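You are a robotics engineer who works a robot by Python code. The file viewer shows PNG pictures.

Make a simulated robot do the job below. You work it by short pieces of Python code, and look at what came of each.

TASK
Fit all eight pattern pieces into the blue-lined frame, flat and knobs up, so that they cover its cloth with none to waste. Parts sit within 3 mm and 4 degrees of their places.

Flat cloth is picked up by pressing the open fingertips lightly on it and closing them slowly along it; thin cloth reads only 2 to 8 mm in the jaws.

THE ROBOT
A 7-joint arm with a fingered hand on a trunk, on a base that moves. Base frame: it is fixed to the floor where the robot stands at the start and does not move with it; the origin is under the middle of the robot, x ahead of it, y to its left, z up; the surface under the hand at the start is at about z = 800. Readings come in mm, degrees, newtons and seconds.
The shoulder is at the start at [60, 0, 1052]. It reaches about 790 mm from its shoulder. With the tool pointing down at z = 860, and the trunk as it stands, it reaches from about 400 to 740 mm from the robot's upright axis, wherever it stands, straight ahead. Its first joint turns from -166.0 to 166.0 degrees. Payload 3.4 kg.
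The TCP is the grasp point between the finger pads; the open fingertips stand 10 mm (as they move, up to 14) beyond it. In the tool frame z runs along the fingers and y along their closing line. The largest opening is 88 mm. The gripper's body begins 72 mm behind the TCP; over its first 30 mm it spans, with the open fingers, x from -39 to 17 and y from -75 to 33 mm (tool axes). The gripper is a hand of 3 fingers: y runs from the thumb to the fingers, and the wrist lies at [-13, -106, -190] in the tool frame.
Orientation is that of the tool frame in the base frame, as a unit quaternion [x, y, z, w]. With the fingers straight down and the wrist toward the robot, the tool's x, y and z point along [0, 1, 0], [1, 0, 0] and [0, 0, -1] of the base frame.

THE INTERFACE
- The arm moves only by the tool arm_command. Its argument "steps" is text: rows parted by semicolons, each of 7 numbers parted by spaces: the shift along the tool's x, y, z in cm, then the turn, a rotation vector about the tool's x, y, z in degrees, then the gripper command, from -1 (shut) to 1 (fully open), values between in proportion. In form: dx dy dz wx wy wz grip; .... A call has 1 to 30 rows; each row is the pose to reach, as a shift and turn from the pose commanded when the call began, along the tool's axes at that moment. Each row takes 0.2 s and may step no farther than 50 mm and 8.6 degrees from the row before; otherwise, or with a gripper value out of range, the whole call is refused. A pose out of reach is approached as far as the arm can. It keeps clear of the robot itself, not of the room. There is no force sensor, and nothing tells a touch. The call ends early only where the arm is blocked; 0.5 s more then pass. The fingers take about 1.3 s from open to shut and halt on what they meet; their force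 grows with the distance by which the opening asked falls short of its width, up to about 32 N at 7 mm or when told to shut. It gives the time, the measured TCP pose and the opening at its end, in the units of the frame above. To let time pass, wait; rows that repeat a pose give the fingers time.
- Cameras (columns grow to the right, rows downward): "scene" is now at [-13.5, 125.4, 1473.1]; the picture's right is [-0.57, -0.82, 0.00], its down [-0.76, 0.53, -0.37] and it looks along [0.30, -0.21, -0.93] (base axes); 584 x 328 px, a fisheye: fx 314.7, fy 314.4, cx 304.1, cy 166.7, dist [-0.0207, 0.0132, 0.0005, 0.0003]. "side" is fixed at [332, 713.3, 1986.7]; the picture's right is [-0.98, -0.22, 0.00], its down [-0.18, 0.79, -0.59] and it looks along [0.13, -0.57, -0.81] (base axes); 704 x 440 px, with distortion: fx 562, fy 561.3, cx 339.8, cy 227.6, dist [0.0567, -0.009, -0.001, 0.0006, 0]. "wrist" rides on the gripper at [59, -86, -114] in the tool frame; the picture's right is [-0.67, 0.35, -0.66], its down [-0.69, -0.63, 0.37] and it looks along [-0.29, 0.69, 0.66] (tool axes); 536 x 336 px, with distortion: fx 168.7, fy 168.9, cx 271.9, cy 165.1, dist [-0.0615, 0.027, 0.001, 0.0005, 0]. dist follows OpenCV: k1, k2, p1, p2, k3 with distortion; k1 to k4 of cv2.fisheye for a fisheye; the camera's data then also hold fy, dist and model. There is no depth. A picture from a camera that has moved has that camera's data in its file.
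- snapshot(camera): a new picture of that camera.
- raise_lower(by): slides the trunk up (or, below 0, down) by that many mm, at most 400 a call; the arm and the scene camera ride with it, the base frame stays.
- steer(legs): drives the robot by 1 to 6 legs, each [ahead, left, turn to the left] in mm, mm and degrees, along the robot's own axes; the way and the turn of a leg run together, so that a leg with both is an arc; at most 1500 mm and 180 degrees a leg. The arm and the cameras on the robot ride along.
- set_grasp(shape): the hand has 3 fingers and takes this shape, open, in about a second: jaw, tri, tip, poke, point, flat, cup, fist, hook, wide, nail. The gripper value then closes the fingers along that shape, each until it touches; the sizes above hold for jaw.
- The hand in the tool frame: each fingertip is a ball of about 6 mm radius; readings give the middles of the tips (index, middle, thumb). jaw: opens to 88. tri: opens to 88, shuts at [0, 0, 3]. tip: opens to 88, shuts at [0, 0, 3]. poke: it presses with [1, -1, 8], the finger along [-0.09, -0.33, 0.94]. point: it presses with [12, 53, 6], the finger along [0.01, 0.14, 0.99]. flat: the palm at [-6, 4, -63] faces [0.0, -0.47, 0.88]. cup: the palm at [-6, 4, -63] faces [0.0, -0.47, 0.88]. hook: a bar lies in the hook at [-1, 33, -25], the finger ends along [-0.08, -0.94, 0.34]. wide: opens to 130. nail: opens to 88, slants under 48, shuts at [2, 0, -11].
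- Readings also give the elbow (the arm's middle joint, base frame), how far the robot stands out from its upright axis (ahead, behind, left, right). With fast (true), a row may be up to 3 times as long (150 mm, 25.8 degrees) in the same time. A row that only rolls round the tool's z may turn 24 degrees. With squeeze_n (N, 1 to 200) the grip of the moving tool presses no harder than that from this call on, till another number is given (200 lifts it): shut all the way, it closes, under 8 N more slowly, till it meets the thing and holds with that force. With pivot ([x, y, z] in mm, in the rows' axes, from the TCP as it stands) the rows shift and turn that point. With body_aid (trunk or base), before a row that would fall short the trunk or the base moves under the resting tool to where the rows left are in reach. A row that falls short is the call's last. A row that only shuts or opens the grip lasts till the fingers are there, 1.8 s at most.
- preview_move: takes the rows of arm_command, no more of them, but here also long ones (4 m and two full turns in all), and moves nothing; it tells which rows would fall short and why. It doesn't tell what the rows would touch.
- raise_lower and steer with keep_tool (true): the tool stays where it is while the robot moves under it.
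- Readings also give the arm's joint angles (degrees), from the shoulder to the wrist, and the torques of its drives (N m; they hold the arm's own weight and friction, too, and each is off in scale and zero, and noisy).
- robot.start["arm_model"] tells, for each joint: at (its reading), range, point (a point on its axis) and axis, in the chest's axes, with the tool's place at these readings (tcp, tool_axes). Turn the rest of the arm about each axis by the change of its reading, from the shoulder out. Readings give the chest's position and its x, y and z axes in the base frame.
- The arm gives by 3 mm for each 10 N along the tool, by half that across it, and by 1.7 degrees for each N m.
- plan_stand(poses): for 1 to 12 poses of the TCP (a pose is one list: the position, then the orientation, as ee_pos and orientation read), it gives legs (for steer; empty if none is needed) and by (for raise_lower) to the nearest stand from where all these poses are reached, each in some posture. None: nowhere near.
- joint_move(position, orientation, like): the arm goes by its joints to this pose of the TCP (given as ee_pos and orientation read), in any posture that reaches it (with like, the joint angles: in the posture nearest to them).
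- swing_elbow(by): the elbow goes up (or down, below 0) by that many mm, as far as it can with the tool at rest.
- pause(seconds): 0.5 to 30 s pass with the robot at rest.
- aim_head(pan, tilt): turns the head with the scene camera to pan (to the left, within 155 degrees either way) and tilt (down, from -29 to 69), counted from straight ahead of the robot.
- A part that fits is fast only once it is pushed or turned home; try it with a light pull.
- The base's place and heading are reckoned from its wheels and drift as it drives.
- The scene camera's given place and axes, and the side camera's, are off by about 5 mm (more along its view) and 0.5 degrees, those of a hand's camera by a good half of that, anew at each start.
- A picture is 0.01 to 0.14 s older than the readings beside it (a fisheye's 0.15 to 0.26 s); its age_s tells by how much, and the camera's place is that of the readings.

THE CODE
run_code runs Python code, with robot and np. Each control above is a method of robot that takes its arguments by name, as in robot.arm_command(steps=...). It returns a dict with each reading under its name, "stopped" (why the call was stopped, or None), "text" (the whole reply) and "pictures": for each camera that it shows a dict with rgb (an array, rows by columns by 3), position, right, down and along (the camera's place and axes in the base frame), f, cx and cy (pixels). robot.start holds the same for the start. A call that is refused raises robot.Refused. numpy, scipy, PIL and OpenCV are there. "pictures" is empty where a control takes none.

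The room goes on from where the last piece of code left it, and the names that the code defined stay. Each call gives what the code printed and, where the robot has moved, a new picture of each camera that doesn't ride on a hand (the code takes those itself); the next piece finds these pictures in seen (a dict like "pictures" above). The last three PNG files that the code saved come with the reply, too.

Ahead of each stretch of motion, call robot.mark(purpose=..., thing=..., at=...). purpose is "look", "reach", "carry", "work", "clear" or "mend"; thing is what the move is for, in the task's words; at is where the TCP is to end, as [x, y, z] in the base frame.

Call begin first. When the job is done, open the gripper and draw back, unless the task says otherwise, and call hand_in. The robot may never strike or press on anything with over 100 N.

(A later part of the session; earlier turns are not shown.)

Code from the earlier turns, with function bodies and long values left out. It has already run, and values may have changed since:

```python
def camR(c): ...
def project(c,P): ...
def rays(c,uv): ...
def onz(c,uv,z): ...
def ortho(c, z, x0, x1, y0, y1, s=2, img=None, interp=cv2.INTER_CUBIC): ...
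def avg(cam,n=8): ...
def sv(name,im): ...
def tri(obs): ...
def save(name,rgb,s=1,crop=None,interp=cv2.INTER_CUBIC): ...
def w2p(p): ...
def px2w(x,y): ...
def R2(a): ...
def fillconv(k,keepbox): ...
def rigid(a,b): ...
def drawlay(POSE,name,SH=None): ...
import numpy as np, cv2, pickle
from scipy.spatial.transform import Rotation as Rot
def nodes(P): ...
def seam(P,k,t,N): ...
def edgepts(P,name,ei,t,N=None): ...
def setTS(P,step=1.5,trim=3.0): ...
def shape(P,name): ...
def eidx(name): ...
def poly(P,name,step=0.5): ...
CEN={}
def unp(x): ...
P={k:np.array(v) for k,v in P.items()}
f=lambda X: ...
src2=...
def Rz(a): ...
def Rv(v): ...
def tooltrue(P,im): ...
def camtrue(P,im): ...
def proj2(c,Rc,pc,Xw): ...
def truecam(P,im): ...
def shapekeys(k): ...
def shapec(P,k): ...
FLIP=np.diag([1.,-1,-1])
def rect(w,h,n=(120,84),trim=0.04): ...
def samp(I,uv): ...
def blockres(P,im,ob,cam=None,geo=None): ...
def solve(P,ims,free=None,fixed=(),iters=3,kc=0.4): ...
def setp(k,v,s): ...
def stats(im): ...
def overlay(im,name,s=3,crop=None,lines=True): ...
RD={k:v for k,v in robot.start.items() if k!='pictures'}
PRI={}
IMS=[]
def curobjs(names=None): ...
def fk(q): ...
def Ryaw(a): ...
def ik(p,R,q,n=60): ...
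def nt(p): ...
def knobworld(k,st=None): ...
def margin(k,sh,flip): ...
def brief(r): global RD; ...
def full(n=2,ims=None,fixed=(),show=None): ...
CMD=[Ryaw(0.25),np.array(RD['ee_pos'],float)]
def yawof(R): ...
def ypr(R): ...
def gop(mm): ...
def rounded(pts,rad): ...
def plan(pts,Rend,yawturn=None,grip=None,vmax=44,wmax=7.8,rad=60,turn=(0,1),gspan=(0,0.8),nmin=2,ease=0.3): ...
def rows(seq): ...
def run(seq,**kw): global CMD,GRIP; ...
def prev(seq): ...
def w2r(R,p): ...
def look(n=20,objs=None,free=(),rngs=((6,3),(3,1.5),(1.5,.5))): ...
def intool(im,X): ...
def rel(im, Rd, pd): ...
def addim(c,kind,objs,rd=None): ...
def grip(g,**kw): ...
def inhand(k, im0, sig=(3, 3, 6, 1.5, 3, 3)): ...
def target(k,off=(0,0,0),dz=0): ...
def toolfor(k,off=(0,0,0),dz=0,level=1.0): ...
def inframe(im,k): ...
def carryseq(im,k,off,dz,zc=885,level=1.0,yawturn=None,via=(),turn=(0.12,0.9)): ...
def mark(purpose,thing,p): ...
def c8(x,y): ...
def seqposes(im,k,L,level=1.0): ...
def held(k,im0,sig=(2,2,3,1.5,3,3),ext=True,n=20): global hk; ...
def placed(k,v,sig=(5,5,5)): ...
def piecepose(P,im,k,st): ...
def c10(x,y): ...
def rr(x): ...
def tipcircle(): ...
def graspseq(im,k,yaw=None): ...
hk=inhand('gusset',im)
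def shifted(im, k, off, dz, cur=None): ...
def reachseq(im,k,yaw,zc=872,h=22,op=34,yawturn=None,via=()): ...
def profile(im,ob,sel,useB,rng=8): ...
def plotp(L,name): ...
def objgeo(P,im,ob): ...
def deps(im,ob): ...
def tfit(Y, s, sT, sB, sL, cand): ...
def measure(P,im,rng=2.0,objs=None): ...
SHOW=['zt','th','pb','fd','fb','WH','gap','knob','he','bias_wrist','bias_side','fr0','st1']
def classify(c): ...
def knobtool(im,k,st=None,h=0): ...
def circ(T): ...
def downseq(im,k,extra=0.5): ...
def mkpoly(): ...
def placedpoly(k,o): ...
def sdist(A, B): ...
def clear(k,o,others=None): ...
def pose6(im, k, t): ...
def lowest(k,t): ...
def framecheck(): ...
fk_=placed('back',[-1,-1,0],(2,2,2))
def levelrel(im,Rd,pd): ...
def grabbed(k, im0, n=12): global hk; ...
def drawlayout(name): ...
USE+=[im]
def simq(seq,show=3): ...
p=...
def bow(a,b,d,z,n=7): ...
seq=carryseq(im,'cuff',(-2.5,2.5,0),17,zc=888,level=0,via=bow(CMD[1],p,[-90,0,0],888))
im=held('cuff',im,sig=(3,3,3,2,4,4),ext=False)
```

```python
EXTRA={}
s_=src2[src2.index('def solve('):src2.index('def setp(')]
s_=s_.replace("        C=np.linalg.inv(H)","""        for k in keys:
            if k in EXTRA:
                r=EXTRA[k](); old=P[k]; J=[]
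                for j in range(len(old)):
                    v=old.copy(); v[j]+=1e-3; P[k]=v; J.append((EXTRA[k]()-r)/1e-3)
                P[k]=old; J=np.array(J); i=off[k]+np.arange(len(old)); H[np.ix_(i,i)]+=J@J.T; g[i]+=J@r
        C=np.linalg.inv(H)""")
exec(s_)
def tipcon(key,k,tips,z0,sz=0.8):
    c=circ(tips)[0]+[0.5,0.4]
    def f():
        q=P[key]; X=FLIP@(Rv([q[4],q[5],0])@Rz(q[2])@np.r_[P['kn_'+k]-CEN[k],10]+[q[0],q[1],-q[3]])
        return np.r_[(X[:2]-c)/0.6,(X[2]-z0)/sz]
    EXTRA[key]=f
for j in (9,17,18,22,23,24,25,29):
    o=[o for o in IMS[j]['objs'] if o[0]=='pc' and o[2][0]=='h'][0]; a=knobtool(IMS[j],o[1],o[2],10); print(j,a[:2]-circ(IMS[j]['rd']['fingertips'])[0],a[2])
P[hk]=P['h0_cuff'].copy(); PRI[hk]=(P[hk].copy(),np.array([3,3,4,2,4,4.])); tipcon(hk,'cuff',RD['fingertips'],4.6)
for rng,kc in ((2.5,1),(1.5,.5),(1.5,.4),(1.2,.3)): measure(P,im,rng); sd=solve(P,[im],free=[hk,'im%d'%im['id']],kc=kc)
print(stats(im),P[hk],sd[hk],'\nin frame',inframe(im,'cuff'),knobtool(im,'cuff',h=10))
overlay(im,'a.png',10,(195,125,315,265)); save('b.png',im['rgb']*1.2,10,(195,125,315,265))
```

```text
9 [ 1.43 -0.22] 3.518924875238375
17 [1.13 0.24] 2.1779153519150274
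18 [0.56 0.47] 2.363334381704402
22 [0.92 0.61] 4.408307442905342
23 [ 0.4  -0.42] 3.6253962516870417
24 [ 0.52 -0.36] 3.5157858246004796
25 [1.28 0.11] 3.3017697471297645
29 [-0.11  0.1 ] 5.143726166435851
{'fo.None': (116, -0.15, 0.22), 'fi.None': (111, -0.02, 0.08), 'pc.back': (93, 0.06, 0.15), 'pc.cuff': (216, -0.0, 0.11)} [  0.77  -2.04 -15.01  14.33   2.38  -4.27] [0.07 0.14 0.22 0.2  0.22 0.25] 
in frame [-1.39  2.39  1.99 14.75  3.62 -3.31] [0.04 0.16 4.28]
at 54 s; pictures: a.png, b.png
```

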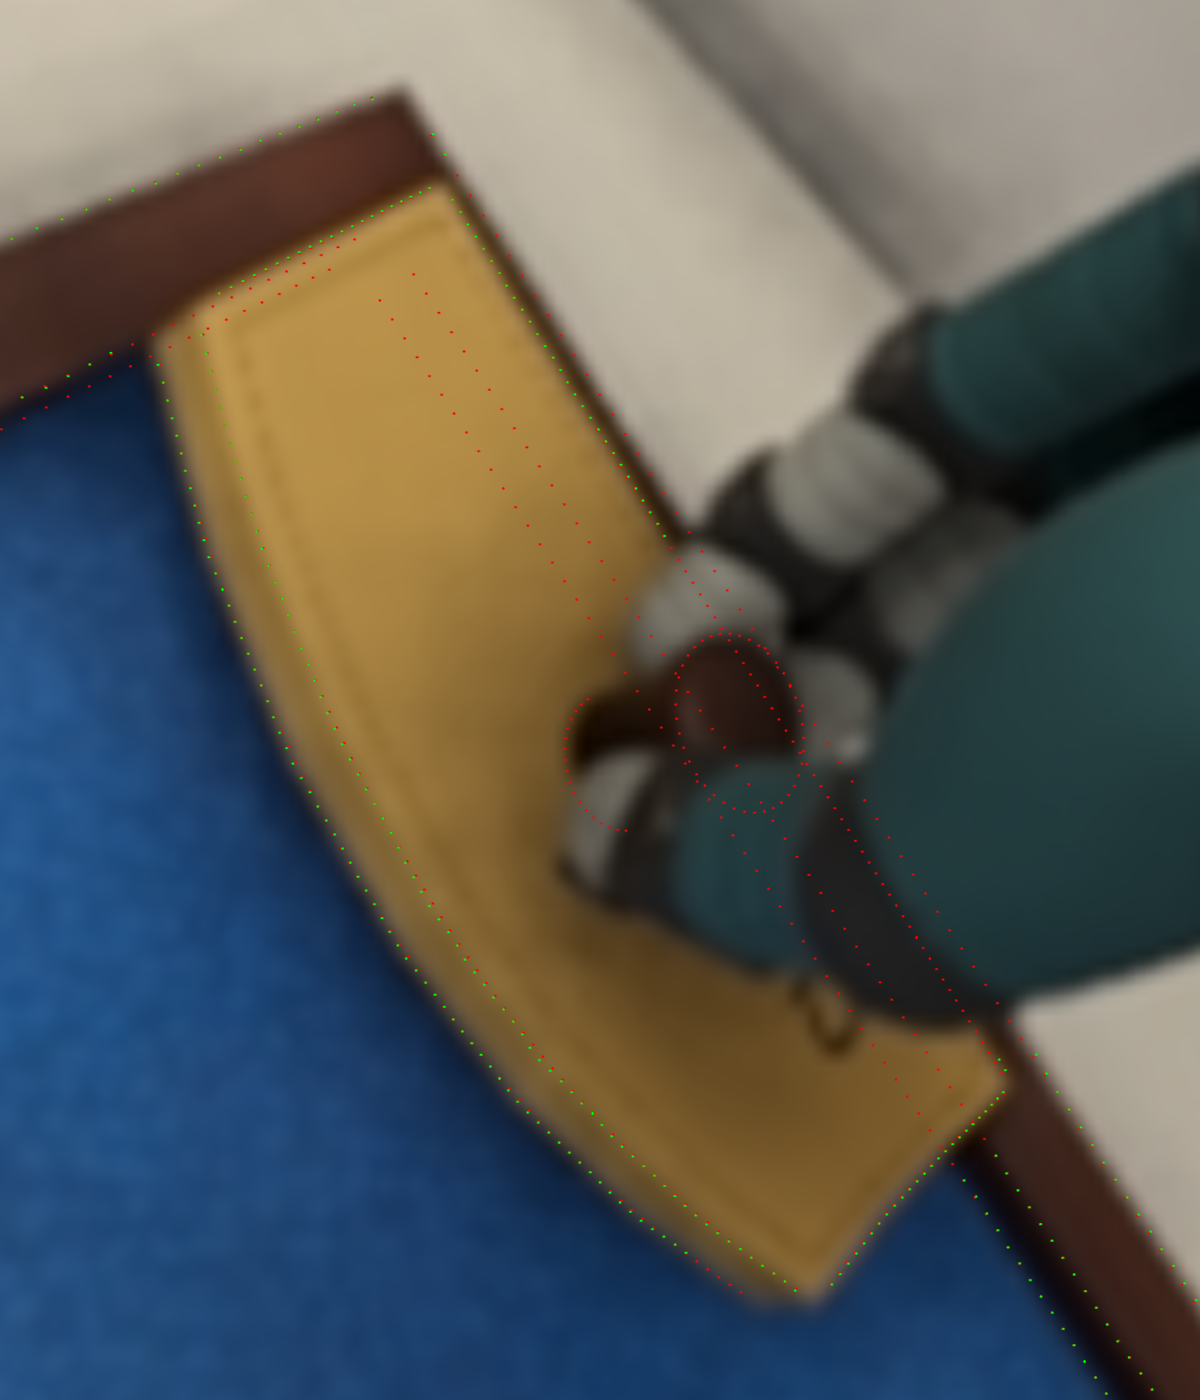

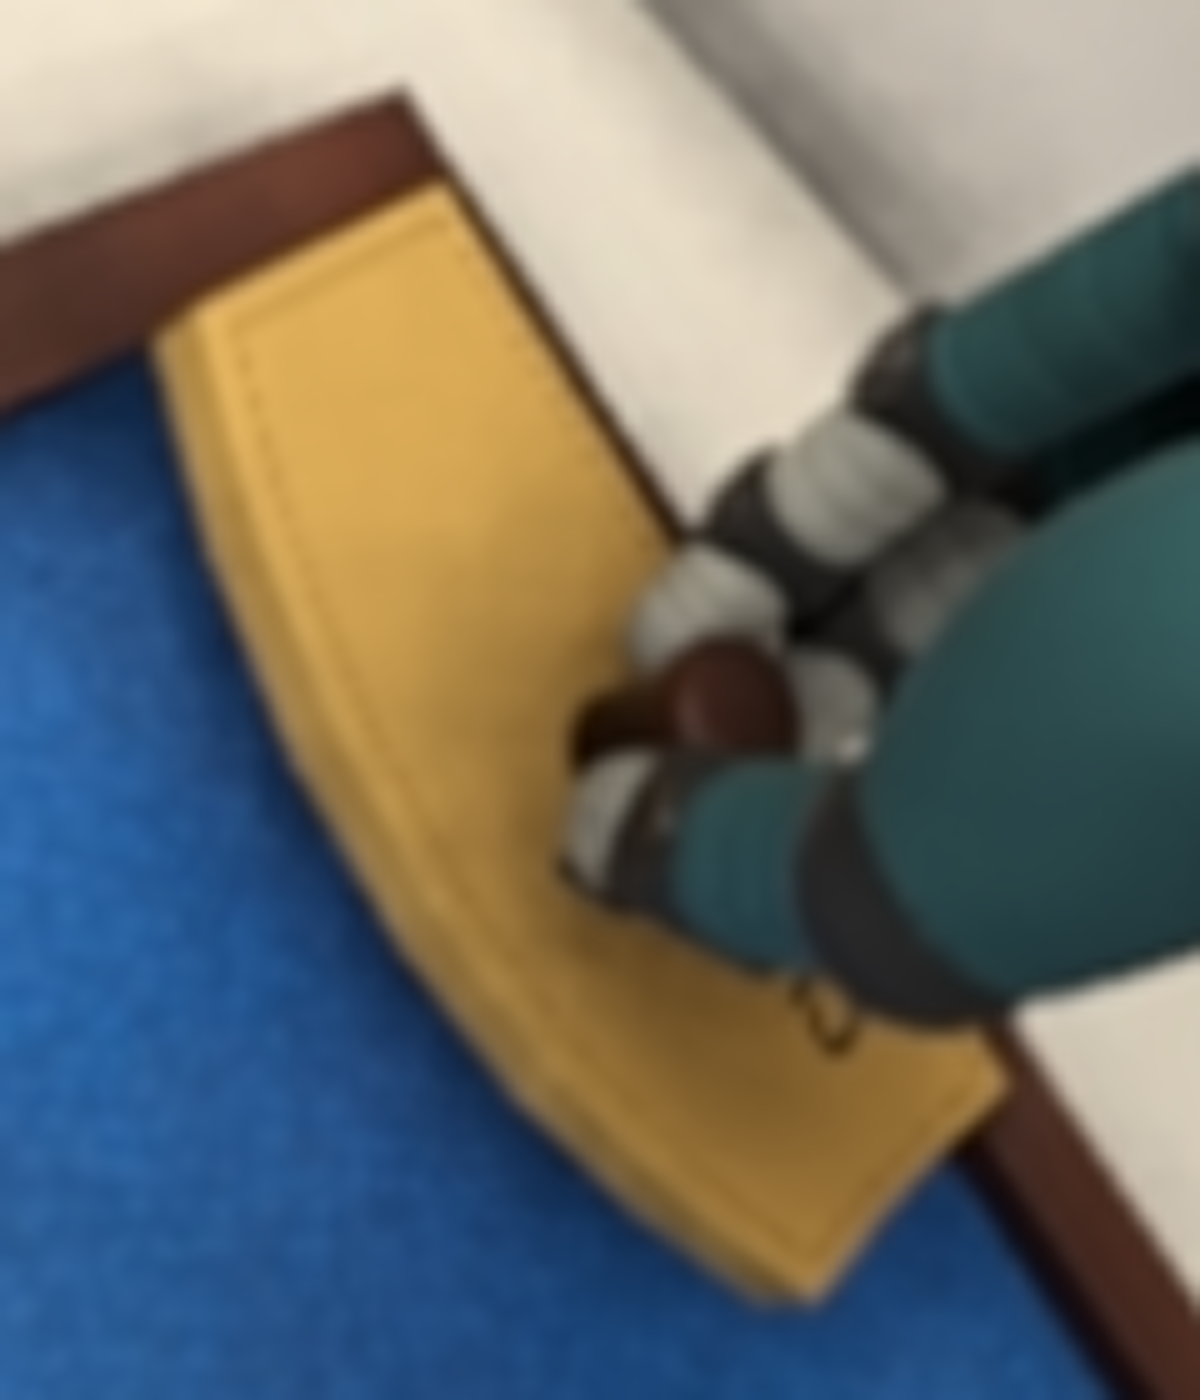

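```python
def tipcon(key,k,tips,z0,sz=0.8):
    c=circ(tips)[0]+[0.7,0.1]
    def f():
        q=P[key]; X=FLIP@(Rv([q[4],q[5],0])@Rz(q[2])@np.r_[P['kn_'+k]-CEN[k],10]+[q[0],q[1],-q[3]])
        return np.r_[(X[:2]-c)/0.6,(X[2]-z0)/sz]
    EXTRA[key]=f
def held(k,im0,sig=(3,3,4,2,4,4),n=16):
    global hk
    z0=knobtool(im0,k,h=10)[2]; hk=inhand(k,im0,sig); tipcon(hk,k,RD['fingertips'],z0-0.2)
    w=addim(avg('wrist',n),'wrist',curobjs()); kk='im%d'%w['id']
    stat=[o for o in w['objs'] if o[1]!=k]; mine=[o for o in w['objs'] if o[1]==k and o[0]=='pc']
    for rng,kc in ((5,2),(2.5,1),(1.5,.5)): measure(P,w,rng,stat); solve(P,[w],free=[kk],kc=kc)
    for rng,kc in ((3,1.5),(2.5,1),(1.5,.5),(1.2,.4)): measure(P,w,rng,mine); sd=solve(P,[w],free=[kk,hk],kc=kc)
    print('img',w['id'],P[kk],stats(w),'\nheld',P[hk],sd[hk],'knob',knobtool(w,k,h=10),circ(RD['fingertips']),'\nin frame',inframe(w,k)); return w
USE+=[im]; sd=full(2,USE,show=SHOW); mkpoly(); c=inframe(im,'cuff'); print(c,P['f0_back'])
L=[(-2.0,2.4,1,12.5,1.8,-1.6),(-2.3,2.4,0,9,0,0),(-2.3,2.3,0,4.5,0,0),(-2,2,0,1.4,0,0),(-0.8,0.6,0,0.9,0,0),(0.4,-0.7,0,0.7,0,0)]
run([pose6(im,'cuff',t) for t in L])
im=held('cuff',im); overlay(im,'a.png',8,(180,115,340,275))
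```

```text
zt [798.2] [0.32]
th [7.29] [0.04]
pb [-0.21] [0.02]
fd [14.26 18.86 12.21] [0.07 0.12 0.12]
fb [0.7  0.18] [0.05 0.06]
WH [321.07 220.74] [0.32 0.23]
gap [1.05 0.96] [0.06 0.07]
knob [ 6.73  8.29 17.07] [0.22 0.02 0.08]
he [ 2.49 -1.32 -2.6  -0.03 -0.07  0.18] [0.29 0.29 0.24 0.03 0.03 0.06]
bias_wrist [0.09 0.  ] [0.02 0.02]
bias_side [0.08 0.09] [0.04 0.04]
fr0 [692.07  82.61  89.52] [0.93 1.01 0.11]
st1 [-1.79 -1.43 -0.16] [0.98 0.99 0.1 ]
[-1.35  2.4   2.02 14.91  3.55 -3.3 ] [-0.37 -1.13  0.02]
t 55.9 stopped None pos [777.8, 188.1, 835.3] ypr [14.64 -2.15 -4.28] gap 5.0 q [-61.8, 73.8, -34.7, 55.7, 9.0, 25.8, 36.4] chest [235.3, -216.9, 1106.4] base [234.7, -220.9, 0.1]
   meas-cmd [ 0.14 -0.    0.13] [-0.05  0.1  -0.07] tips [[4.6, 9.9, 2.9], [-8.9, 6.8, 4.3], [-0.1, -10.8, 3.1]]
img 31 [-0.15 -1.24 -0.6  -0.09  0.01 -0.21] {'fo.None': (134, -0.11, 0.16), 'fi.None': (107, -0.04, 0.1), 'pc.back': (104, 0.0, 0.08), 'pc.cuff': (220, 0.0, 0.11)} 
held [  0.52  -2.34 -15.46  14.57   2.77  -4.25] [0.08 0.14 0.22 0.19 0.15 0.24] knob [-0.19  0.47  4.5 ] (array([-0.26,  0.12]), np.float64(10.9)) 
in frame [-0.43  0.92 -0.52  0.98  0.65  0.47]
at 56 s; pictures: scene, side, a.png
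```

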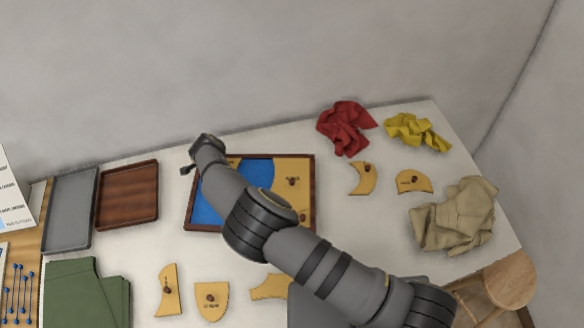

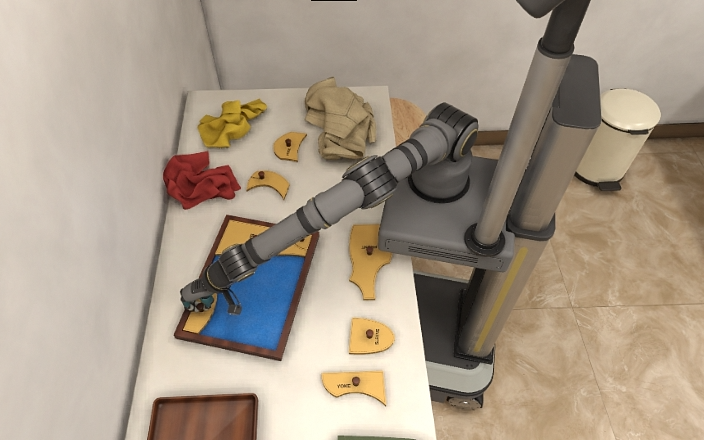

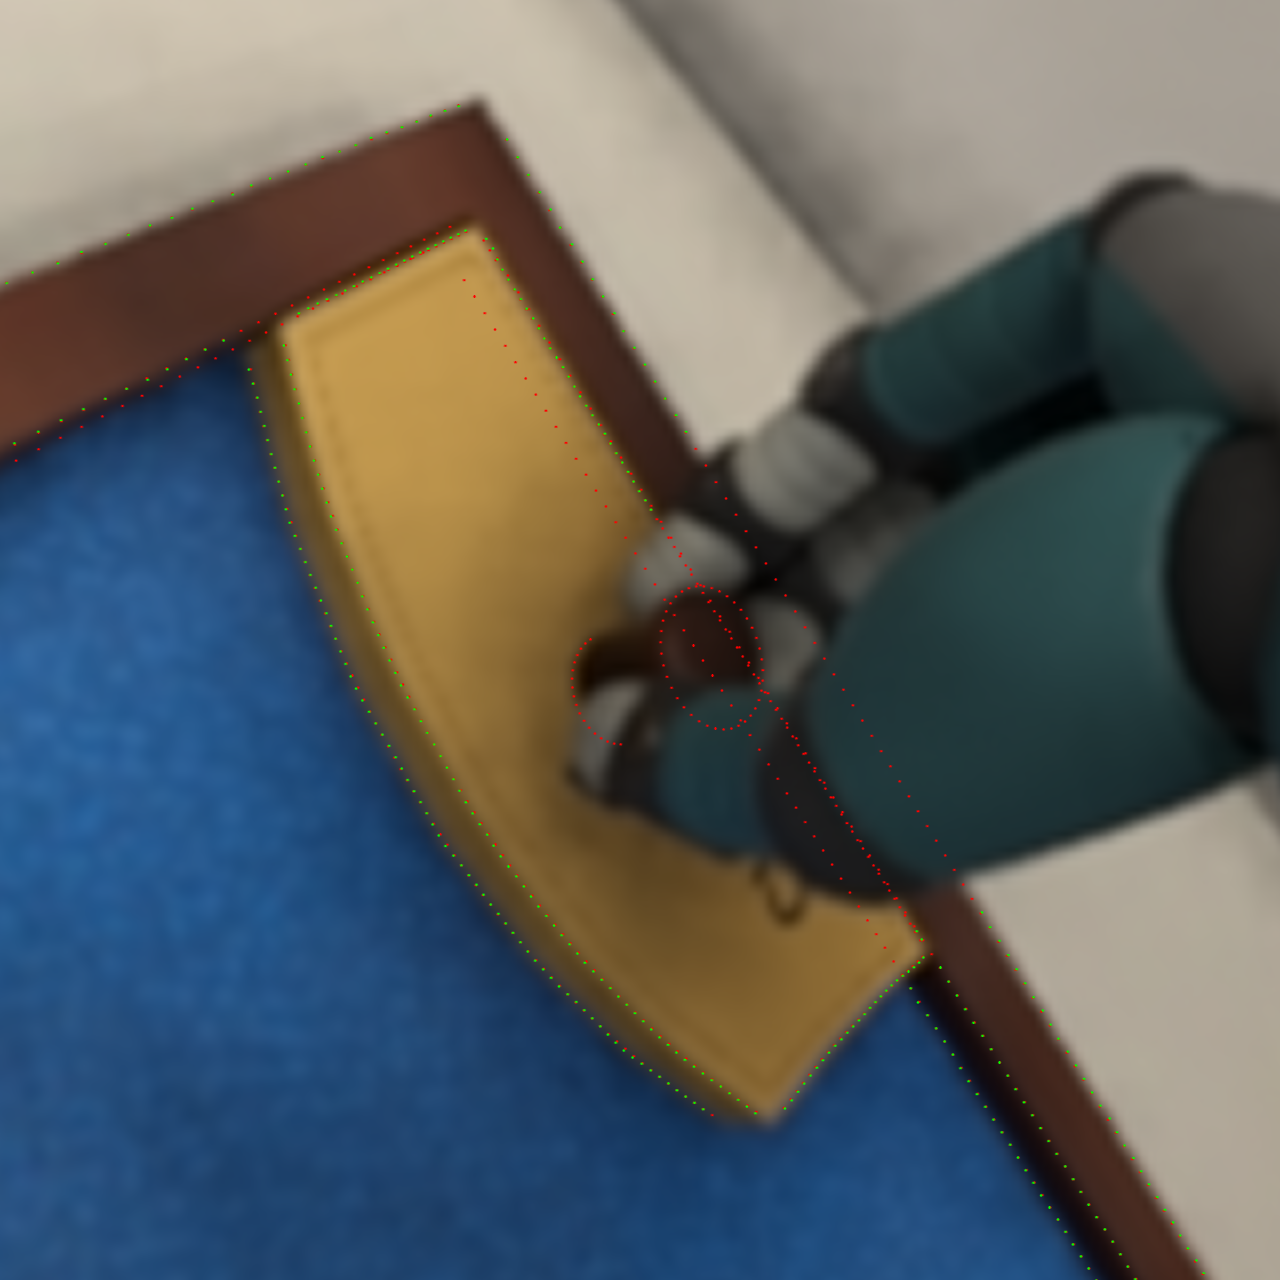

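```python
USE+=[im]
run([pose6(im,'cuff',t) for t in [(0.4,-0.3,0,0.5,0.3,0.2),(1.2,-1.3,0,0.2,0,0)]])
def release(k,label,guess):
    global fk_
    mark('clear',label,CMD[1]+[0,0,35]); run([(CMD[0],CMD[1],gop(30))])
    fk_=placed(k,guess,(2,2,2)); w=look(free=[fk_],rngs=((3,1.5),(2,1),(1.5,.5),(1.2,.4))); print(k,P[fk_],clear(k,P[fk_])); USE.append(w); return w
im=release('cuff','cuff pattern piece',[1,-1,0]); overlay(im,'a.png',8,(180,115,340,275))
```

```text
t 56.6 stopped None pos [781.0, 188.6, 834.4] ypr [15.14 -2.72 -4.12] gap 5.0 q [-61.6, 73.8, -34.6, 55.8, 9.0, 24.8, 36.1] chest [235.2, -217.0, 1106.4] base [234.7, -220.9, 0.1]
   meas-cmd [ 1.28 -0.98  0.05] [-0.22  0.23 -0.08] tips [[4.6, 9.9, 2.9], [-10.0, 6.2, 4.7], [-0.1, -10.8, 3.1]]
t 58.1 stopped None pos [781.2, 188.6, 834.5] ypr [15.14 -2.72 -4.12] gap 26.9 q [-61.6, 73.9, -34.6, 55.7, 9.0, 24.8, 36.1] chest [235.2, -217.0, 1106.4] base [234.7, -220.9, 0.1]
   meas-cmd [ 1.48 -0.98  0.15] [-0.22  0.23 -0.08] tips [[4.6, 22.0, 3.7], [-8.9, 21.0, 3.9], [0.6, -22.7, 2.5]]
img 32 corr [-0.38 -0.94 -0.82 -0.03  0.21 -0.1 ] {'fo.None': (130, -0.08, 0.13), 'fi.None': (109, -0.04, 0.1), 'pc.back': (92, 0.01, 0.12), 'pc.cuff': (205, -0.01, 0.17), 'kn.cuff': (10, 0.56, 0.83)}
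cuff [ 0.78 -0.96 -0.02] {'u+': 0.13, 'v-': -0.02}
at 58 s; pictures: scene, side, a.png
```

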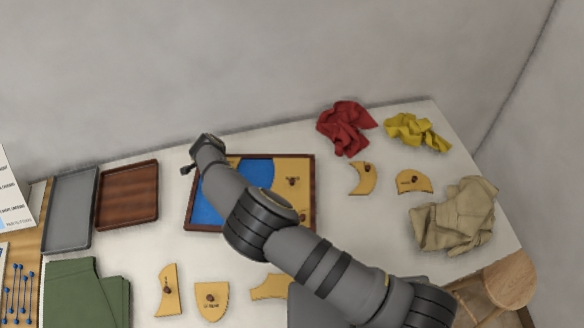

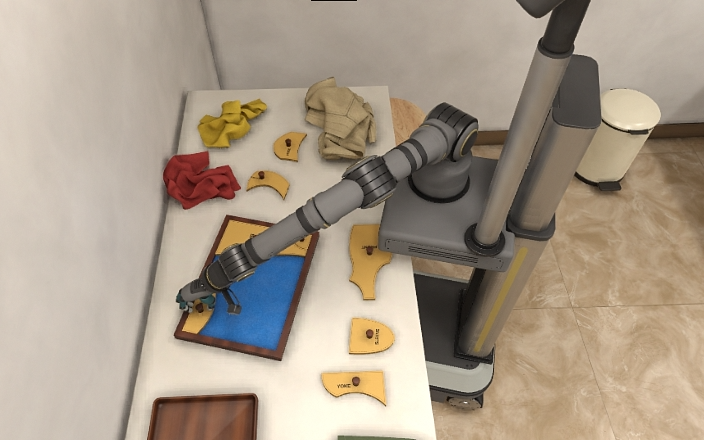

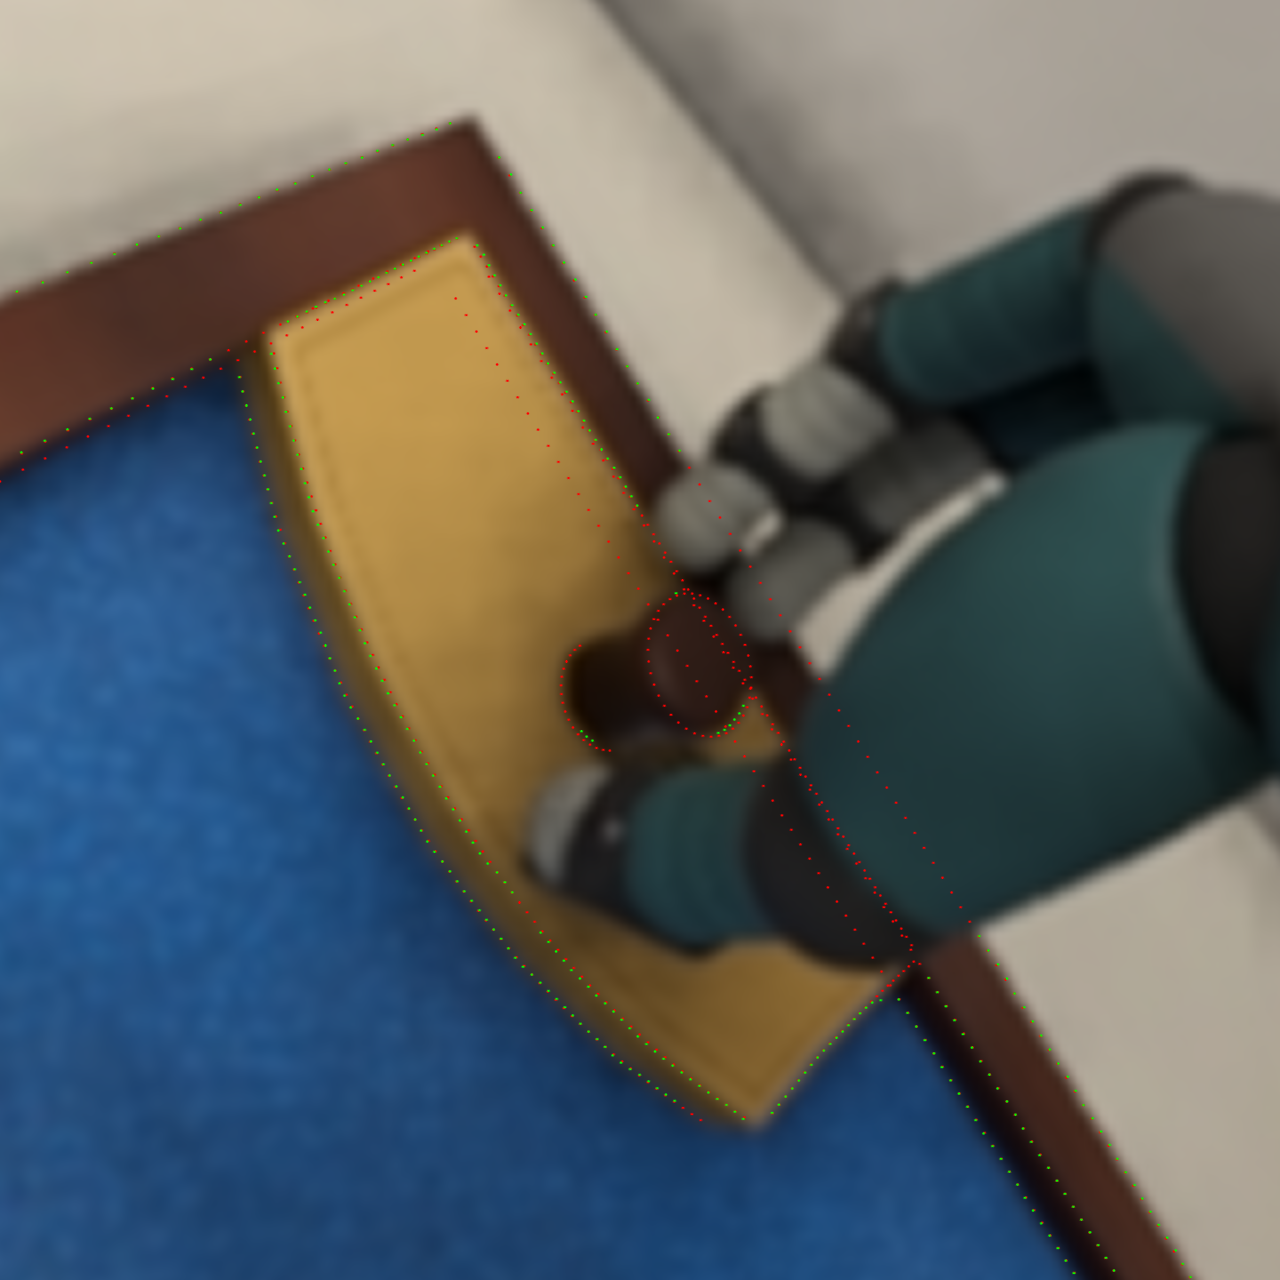

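```python
seq=reachseq(im,'hood',-95,zc=880); prev(seq); simq(seq,4)
# look ahead at the carry
C_save=CMD; RD_save=dict(RD)
Rn,pn=seq[-1][:2]; tail=[]
CMD=[Rn,pn]; tail=plan([[pn[0],pn[1],885],[720,188,885],[720,188,848]],Ryaw(81),yawturn=176,rad=45,turn=(0.1,0.92)); CMD=C_save
print(len(tail)); simq(seq+tail,4)
R0,p0=CMD; long_=seq[1::2]+tail[1::2]; print(robot.preview_move(steps=rows(long_))['text'])
```

```text
20 every row is in reach
fingertips at the last pose, as now bent (base frame): [[732.0, -400.0, 838.0], [718.0, -399.0, 838.0], [731.0, -357.0, 838.0]]
    [-67.  64. -40.  71.   9.  25.  41.]
    [-73.  59. -53.  95.  14.  27.  57.]
    [-66.  59. -60. 104.  19.  32.  67.]
    [-47.  64. -63. 101.  24.  40.  73.]
    [-37.  70. -60.  95.  27.  41.  76.]
30
    [-63.  71. -35.  58.   9.  26.  35.]
    [-72.  60. -47.  85.  11.  25.  50.]
    [-71.  59. -57. 101.  16.  29.  63.]
    [-58.  61. -61. 105.  21.  35.  70.]
    [-38.  68. -62.  96.  26.  43.  76.]
    [-38.  69. -61.  96.  26.  42.  76.]
    [-51.  59. -62. 107.  22.  34.  68.]
    [-62.  48. -58. 118.  16.  16.  54.]
    [-61.  38. -46. 121.   7.   3.  39.]
    [-42.  32. -18. 116.  -9.  -3.  25.]
    [-10.  40.  23. 102. -29.   5.   7.]
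    [ -2.  66.  52.  75. -36.  29. -27.]
    [ -7.  76.  54.  65. -37.  33. -36.]
every row is in reach
fingertips at the last pose, as now bent (base frame): [[719.0, 208.0, 843.0], [733.0, 206.0, 843.0], [718.0, 165.0, 844.0]]
at 58 s; pictures: scene, side
```

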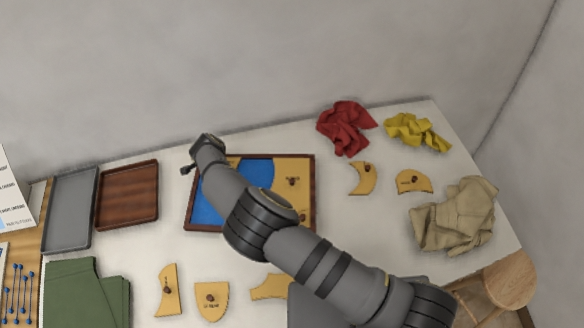

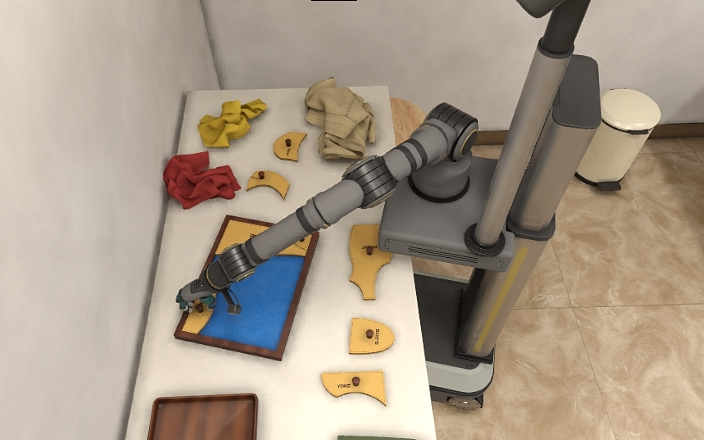

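```python
mark('reach','HOOD pattern piece',seq[-1][1]-[0,0,22]); run(seq)
im=look(); USE+=[im]; sd=full(1,USE,show=['WH','gap','he']); print('knob in tool',knobtool(im,'hood'),P['im%d'%im['id']],stats(im))
overlay(im,'a.png',3)
```

```text
t 62.7 stopped None pos [731.2, -378.5, 841.0] ypr [-94.7   -0.79   0.38] gap 29.3 q [-36.2, 70.6, -59.4, 94.3, 26.5, 40.8, 76.8] chest [235.1, -217.1, 1105.1] base [234.7, -220.9, 0.1]
   meas-cmd [ 3.91 -1.37 -1.22] [-0.2  -0.18  0.17] tips [[4.2, 22.9, 4.6], [-8.7, 22.1, 3.9], [-0.1, -22.9, 3.5]]
img 33 corr [-1.45  0.04  0.22  0.09  0.2   0.09] {'pc.hood': (158, -0.05, 0.18), 'kn.hood': (20, 0.37, 0.55)}
WH [321.26 220.86] [0.27 0.2 ]
gap [1.05 0.96] [0.06 0.06]
he [ 2.46 -1.26 -2.68 -0.01 -0.07  0.18] [0.25 0.26 0.23 0.03 0.03 0.05]
knob in tool [-0.22 -0.06 35.23] [-1.25  0.02  0.22  0.07  0.12  0.05] {'pc.hood': (158, -0.04, 0.13), 'kn.hood': (20, 0.31, 0.46)}
at 63 s; pictures: scene, side, a.png
```

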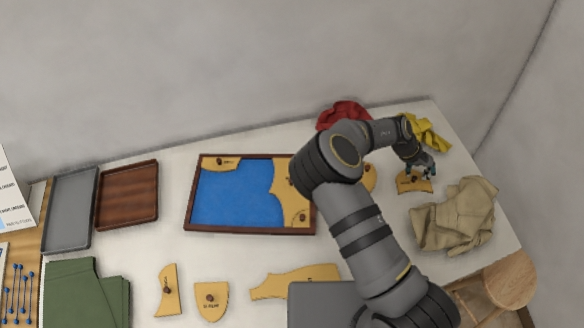

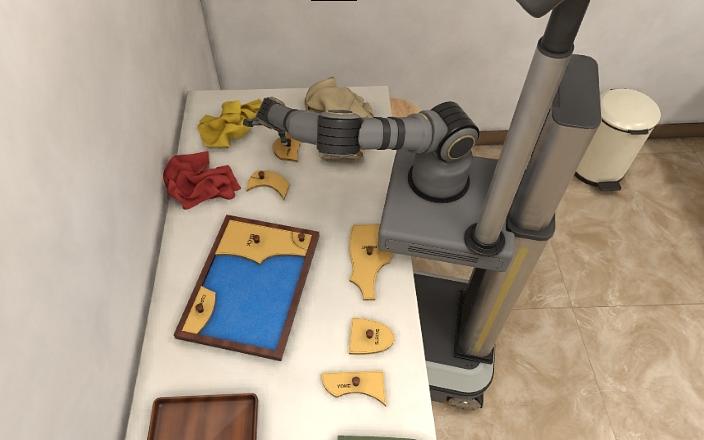

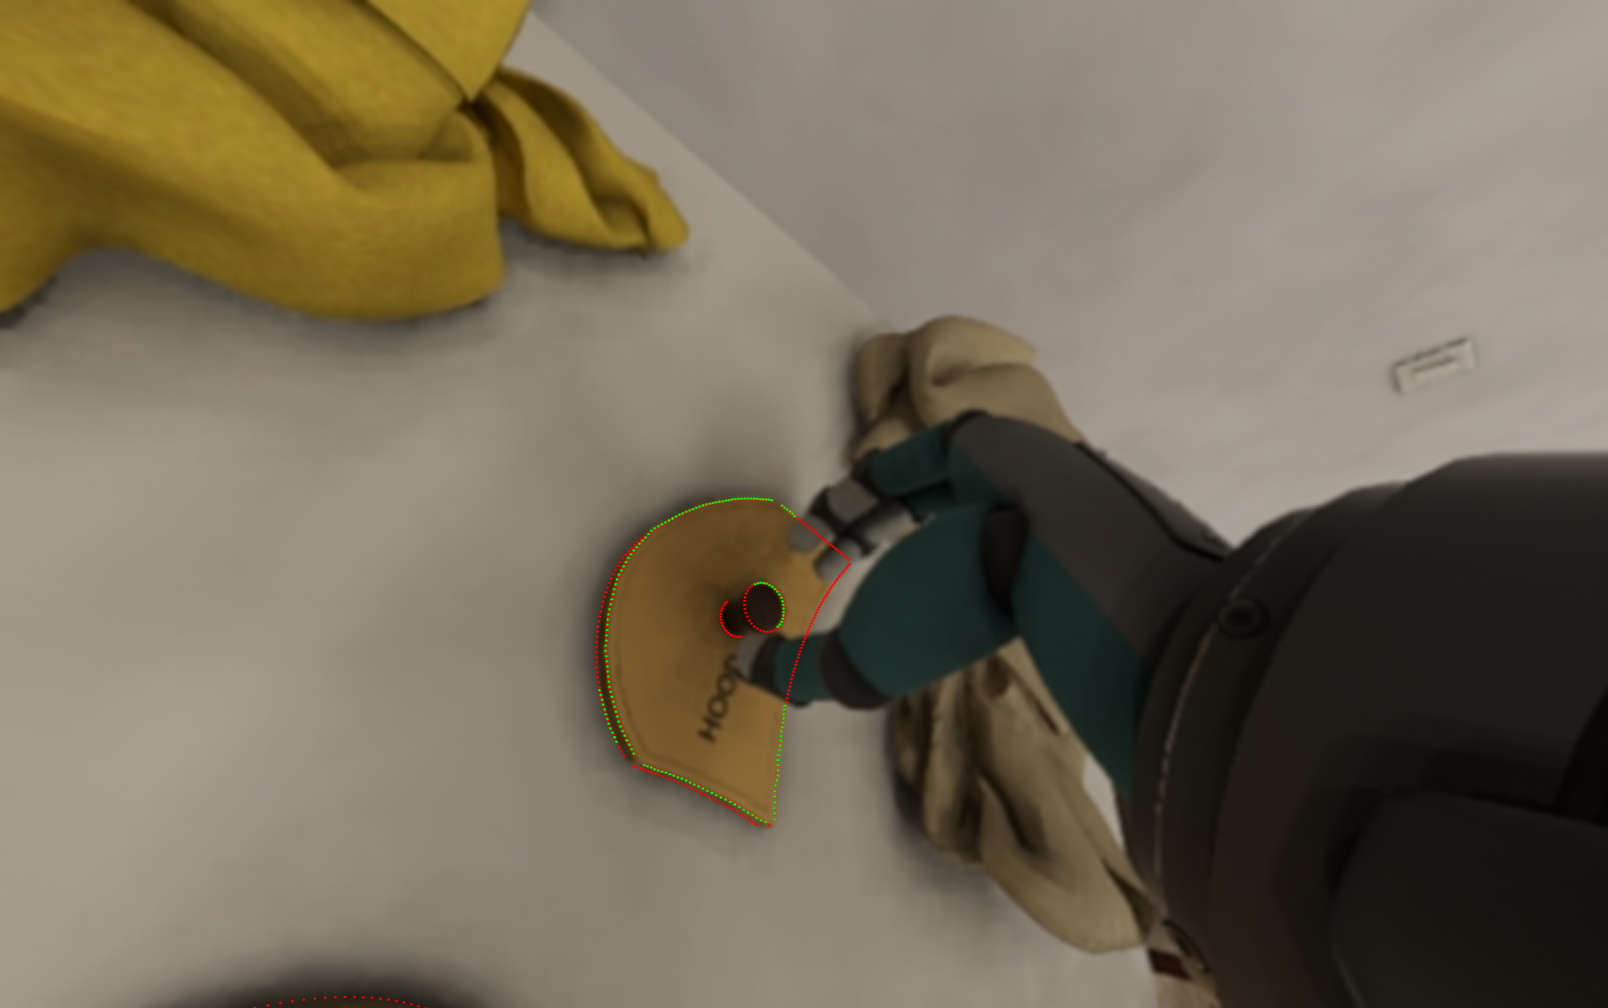

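```python
GOFF=np.array([0.0,0.3,14.0])
def grabbed(k,im0,n=12):
    global hk
    w=addim(avg('wrist',n),'wrist',[]); kk='im%d'%w['id']; P[kk]=P['im%d'%im0['id']].copy()
    hk=inhand(k,w,(3,3,3,0.8,1,1)); tipcon(hk,k,RD['fingertips'],4,2); w['objs']=curobjs()
    for rng,kc in ((3,1.5),(2.5,1),(1.5,.5),(1.2,.4)): measure(P,w,rng); solve(P,[w],free=[kk,hk],kc=kc)
    print('img',w['id'],P[kk],stats(w),'\nheld',P[hk],'knob in tool',knobtool(w,k,h=10),circ(RD['fingertips'])); return w
seq=downseq(im,'hood',0.2); seq+=[(seq[-1][0],seq[-1][1],-1)]
run(seq,squeeze_n=5); im=grabbed('hood',im); overlay(im,'a.png',5,(150,110,350,310))
seq=carryseq(im,'hood',(-2.5,2.5,0),19,zc=886,level=0,yawturn=176,turn=(0.08,0.94)); prev(seq); simq(seq,4)
```

```text
t 65.2 stopped None pos [728.6, -379.8, 821.1] ypr [-94.7    0.34  -0.13] gap 7.0 q [-34.3, 72.4, -57.1, 93.2, 27.5, 39.5, 76.8] chest [235.1, -217.1, 1105.1] base [234.7, -220.9, 0.1]
   meas-cmd [ 1.37 -2.58 -0.1 ] [0.21 0.03 0.18] tips [[5.9, 10.6, 2.8], [-9.0, 4.3, 3.3], [-0.1, -11.3, 2.5]]
img 34 [0. 0. 0. 0. 0. 0.] {'pc.hood': (174, 0.01, 0.1)} 
held [  0.26  -2.72 -81.57  13.62   0.28  -0.08] knob in tool [1.83 0.95 3.6 ] (array([1.6 , 0.01]), np.float64(11.4))
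29 every row is in reach
fingertips at the last pose, as now bent (base frame): [[720.0, 199.0, 847.0], [733.0, 191.0, 847.0], [722.0, 176.0, 848.0]]
    [-35.  72. -58.  94.  27.  40.  77.]
    [-44.  59. -61. 105.  22.  34.  66.]
    [-57.  47. -57. 117.  16.  16.  52.]
    [-59.  37. -47. 122.   7.   3.  39.]
    [-43.  31. -22. 117.  -7.  -2.  25.]
    [-14.  38.  18. 104. -26.   3.  10.]
    [ -3.  63.  48.  78. -34.  25. -22.]
    [ -7.  76.  54.  64. -35.  33. -37.]
at 65 s; pictures: scene, side, a.png
```

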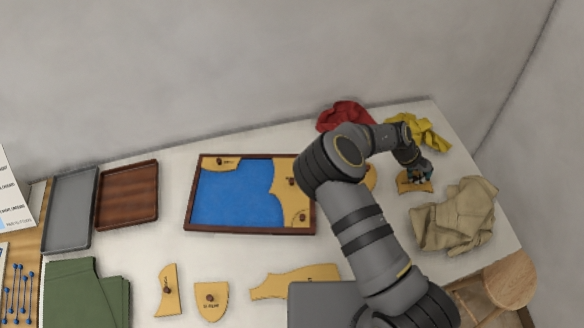

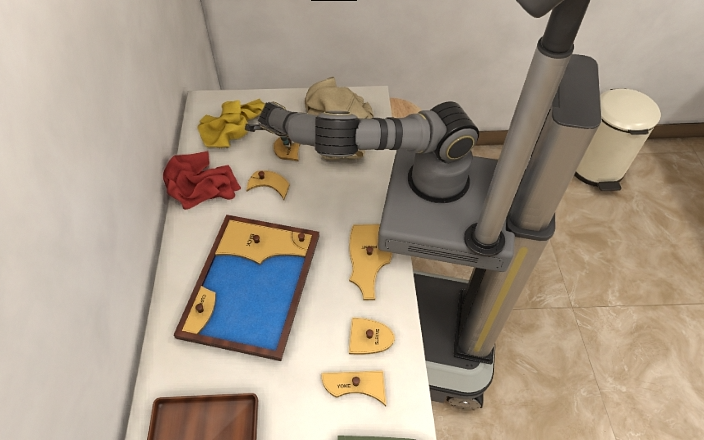

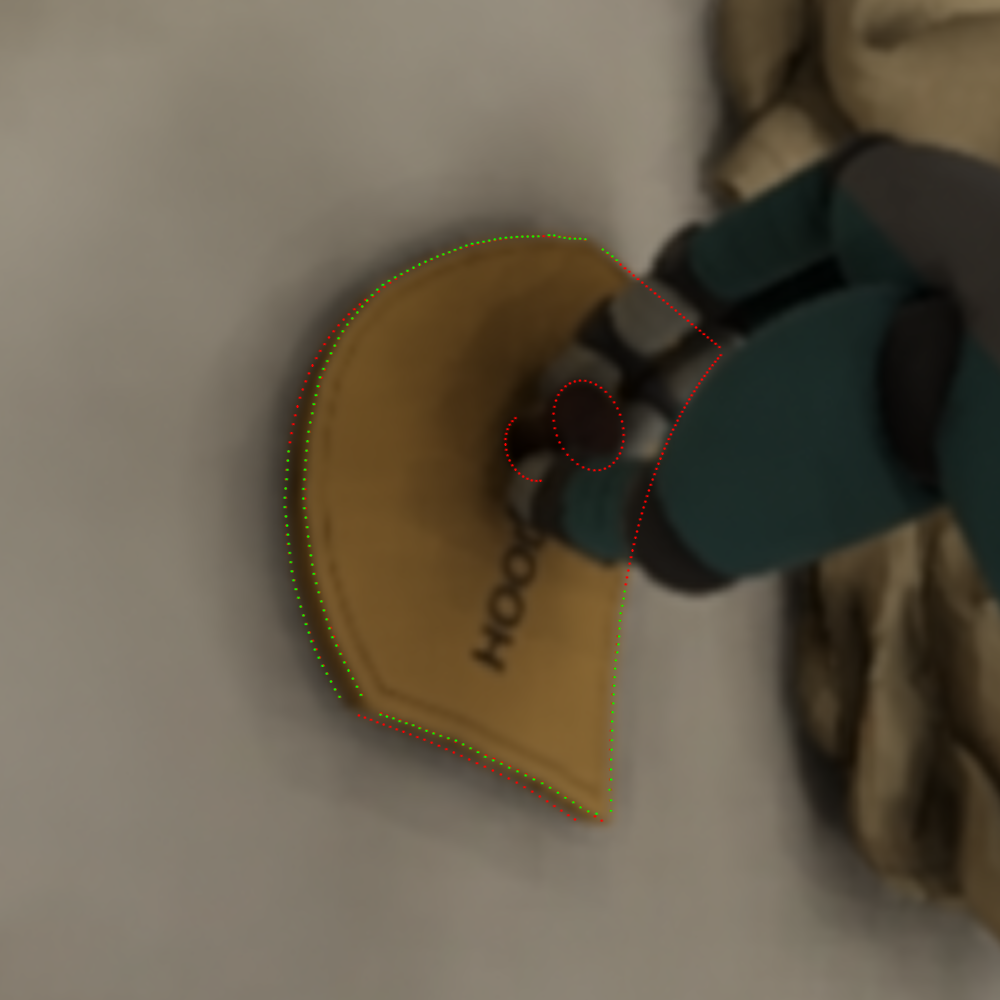

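```python
mark('carry','HOOD pattern piece',seq[-1][1]-[0,0,19]); run(seq)
im=held('hood',im); overlay(im,'a.png',3)
```

```text
t 71.4 stopped None pos [722.7, 186.3, 851.1] ypr [81.17 -0.33  0.14] gap 4.7 q [-6.7, 75.8, 53.8, 63.9, -34.4, 33.2, -38.3] chest [235.2, -216.7, 1105.1] base [234.7, -220.9, 0.1]
   meas-cmd [ 0.35 -2.25 -0.2 ] [ 0.11 -0.03  0.1 ] tips [[5.1, 11.4, 3.7], [-9.0, 6.7, 4.0], [0.1, -11.2, 2.9]]
img 35 [-0.12  0.81  0.95 -0.06 -0.02  0.01] {'fo.None': (126, -0.1, 0.18), 'fi.None': (193, -0.04, 0.11), 'pc.cuff': (67, -0.08, 0.17), 'kn.cuff': (7, -0.34, 0.5), 'pc.hood': (147, 0.02, 0.11)} 
held [  0.98  -2.25 -83.96  13.99   1.75  -0.92] [0.07 0.16 0.24 0.51 0.25 0.47] knob [2.48 0.81 3.91] (array([0.91, 0.47]), np.float64(11.7)) 
in frame [-2.75  2.16 -2.42 18.03  1.3   1.41]
at 71 s; pictures: scene, side, a.png
```

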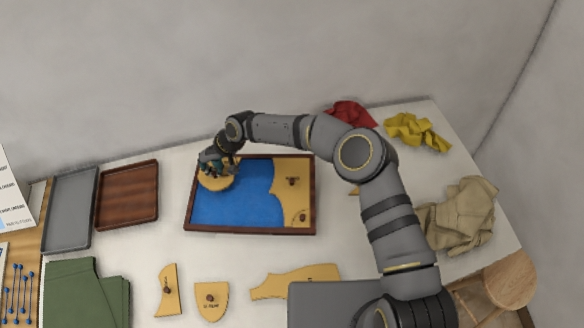

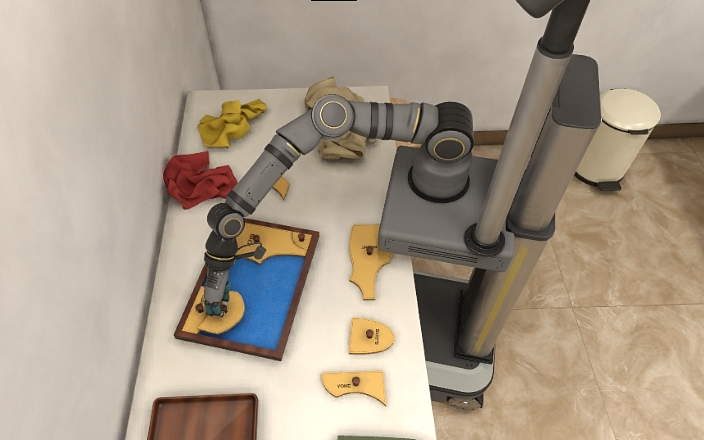

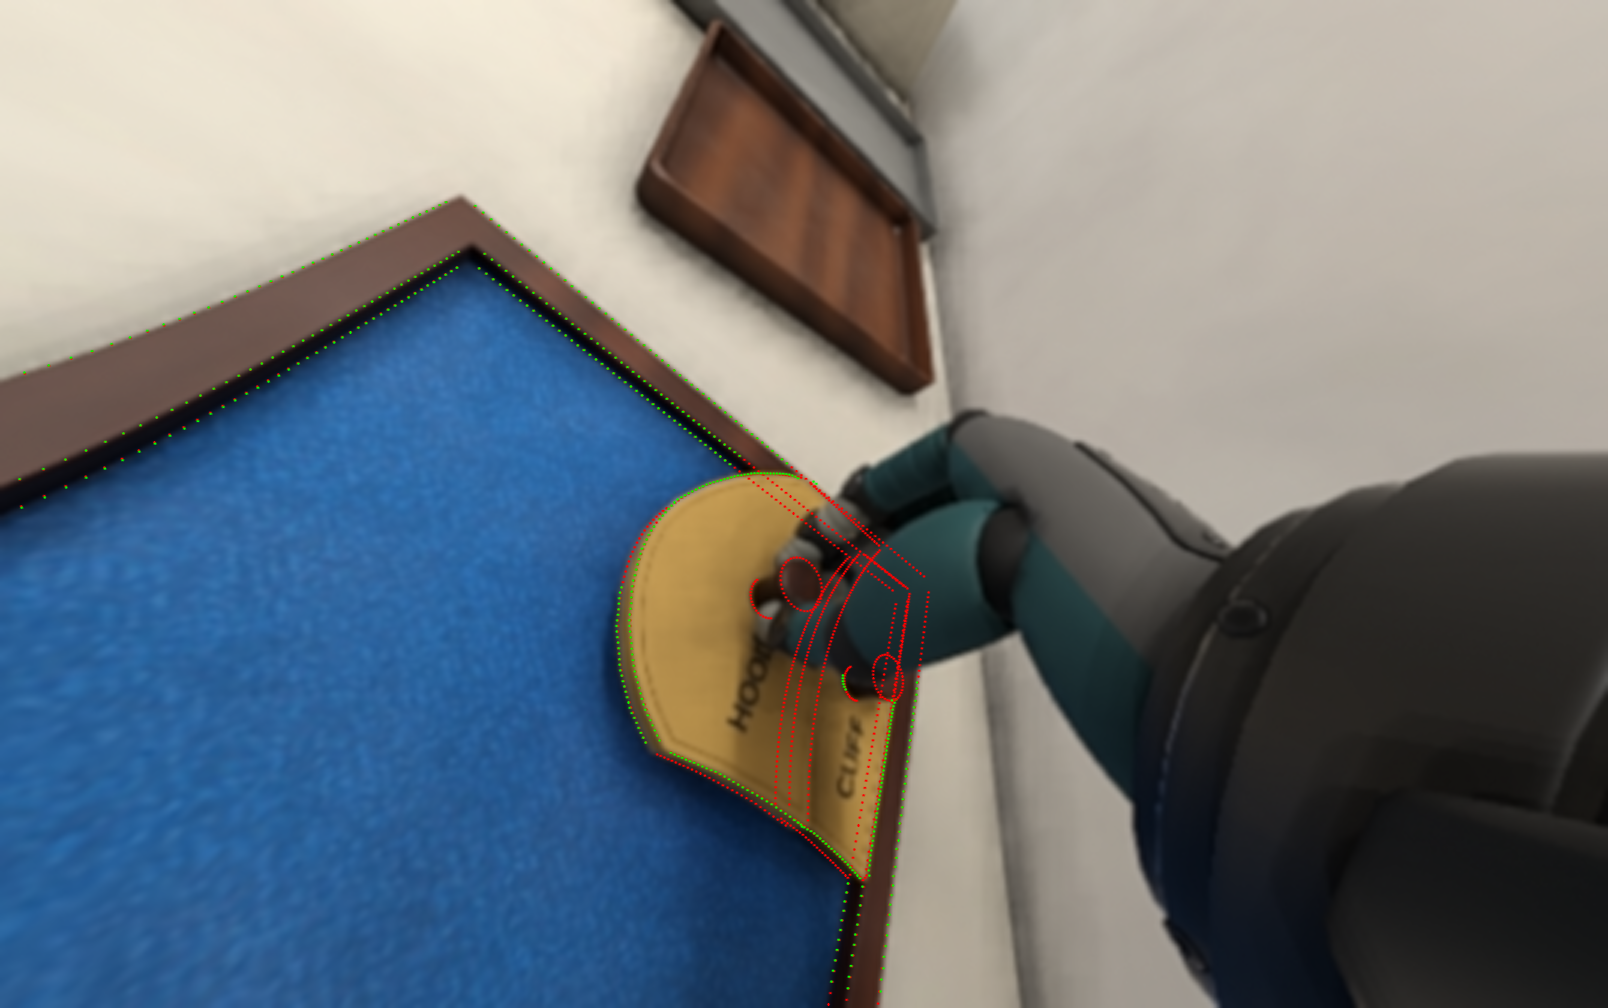

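```python
USE+=[IMS[34],im]; mkpoly(); print(clear('hood',(-2.3,2,0)),clear('hood',(0.8,-1.3,0)))
L=[(-2.6,2.2,-1,14.5,0.6,0.6),(-2.3,2.2,0,9.5,0,0),(-2.3,2.1,0,4.5,0,0),(-2,1.8,0,1.4,0,0),(-0.8,0.4,0,0.9,0,0),(0.5,-0.9,0,0.7,0,0)]
run([pose6(im,'hood',t) for t in L])
im=held('hood',im); overlay(im,'a.png',7,(180,125,340,310))
```

```text
{'u+': 2.98, 'cuff': 2.45} {'u+': -0.12, 'cuff': 0.71}
t 73.0 stopped None pos [724.6, 190.4, 833.8] ypr [83.71 -1.78 -1.05] gap 4.7 q [-6.7, 79.5, 55.1, 61.7, -34.9, 32.3, -43.5] chest [235.2, -216.6, 1105.1] base [234.7, -220.9, 0.1]
   meas-cmd [-0.63 -1.05 -0.12] [-0.04 -0.13  0.22] tips [[5.1, 11.4, 3.7], [-9.0, 6.7, 4.0], [0.1, -11.2, 2.9]]
img 36 [-0.94 -0.36 -1.23 -0.02  0.05  0.08] {'fo.None': (126, -0.1, 0.16), 'fi.None': (183, -0.03, 0.11), 'pc.cuff': (86, -0.05, 0.11), 'pc.hood': (148, 0.01, 0.11)} 
held [  0.94  -2.25 -83.89  13.98   1.66  -0.9 ] [0.07 0.16 0.2  0.44 0.22 0.4 ] knob [2.44 0.79 3.91] (array([0.91, 0.47]), np.float64(11.7)) 
in frame [ 0.4  -0.28  0.19  1.41 -0.13  0.05]
at 73 s; pictures: scene, side, a.png
```

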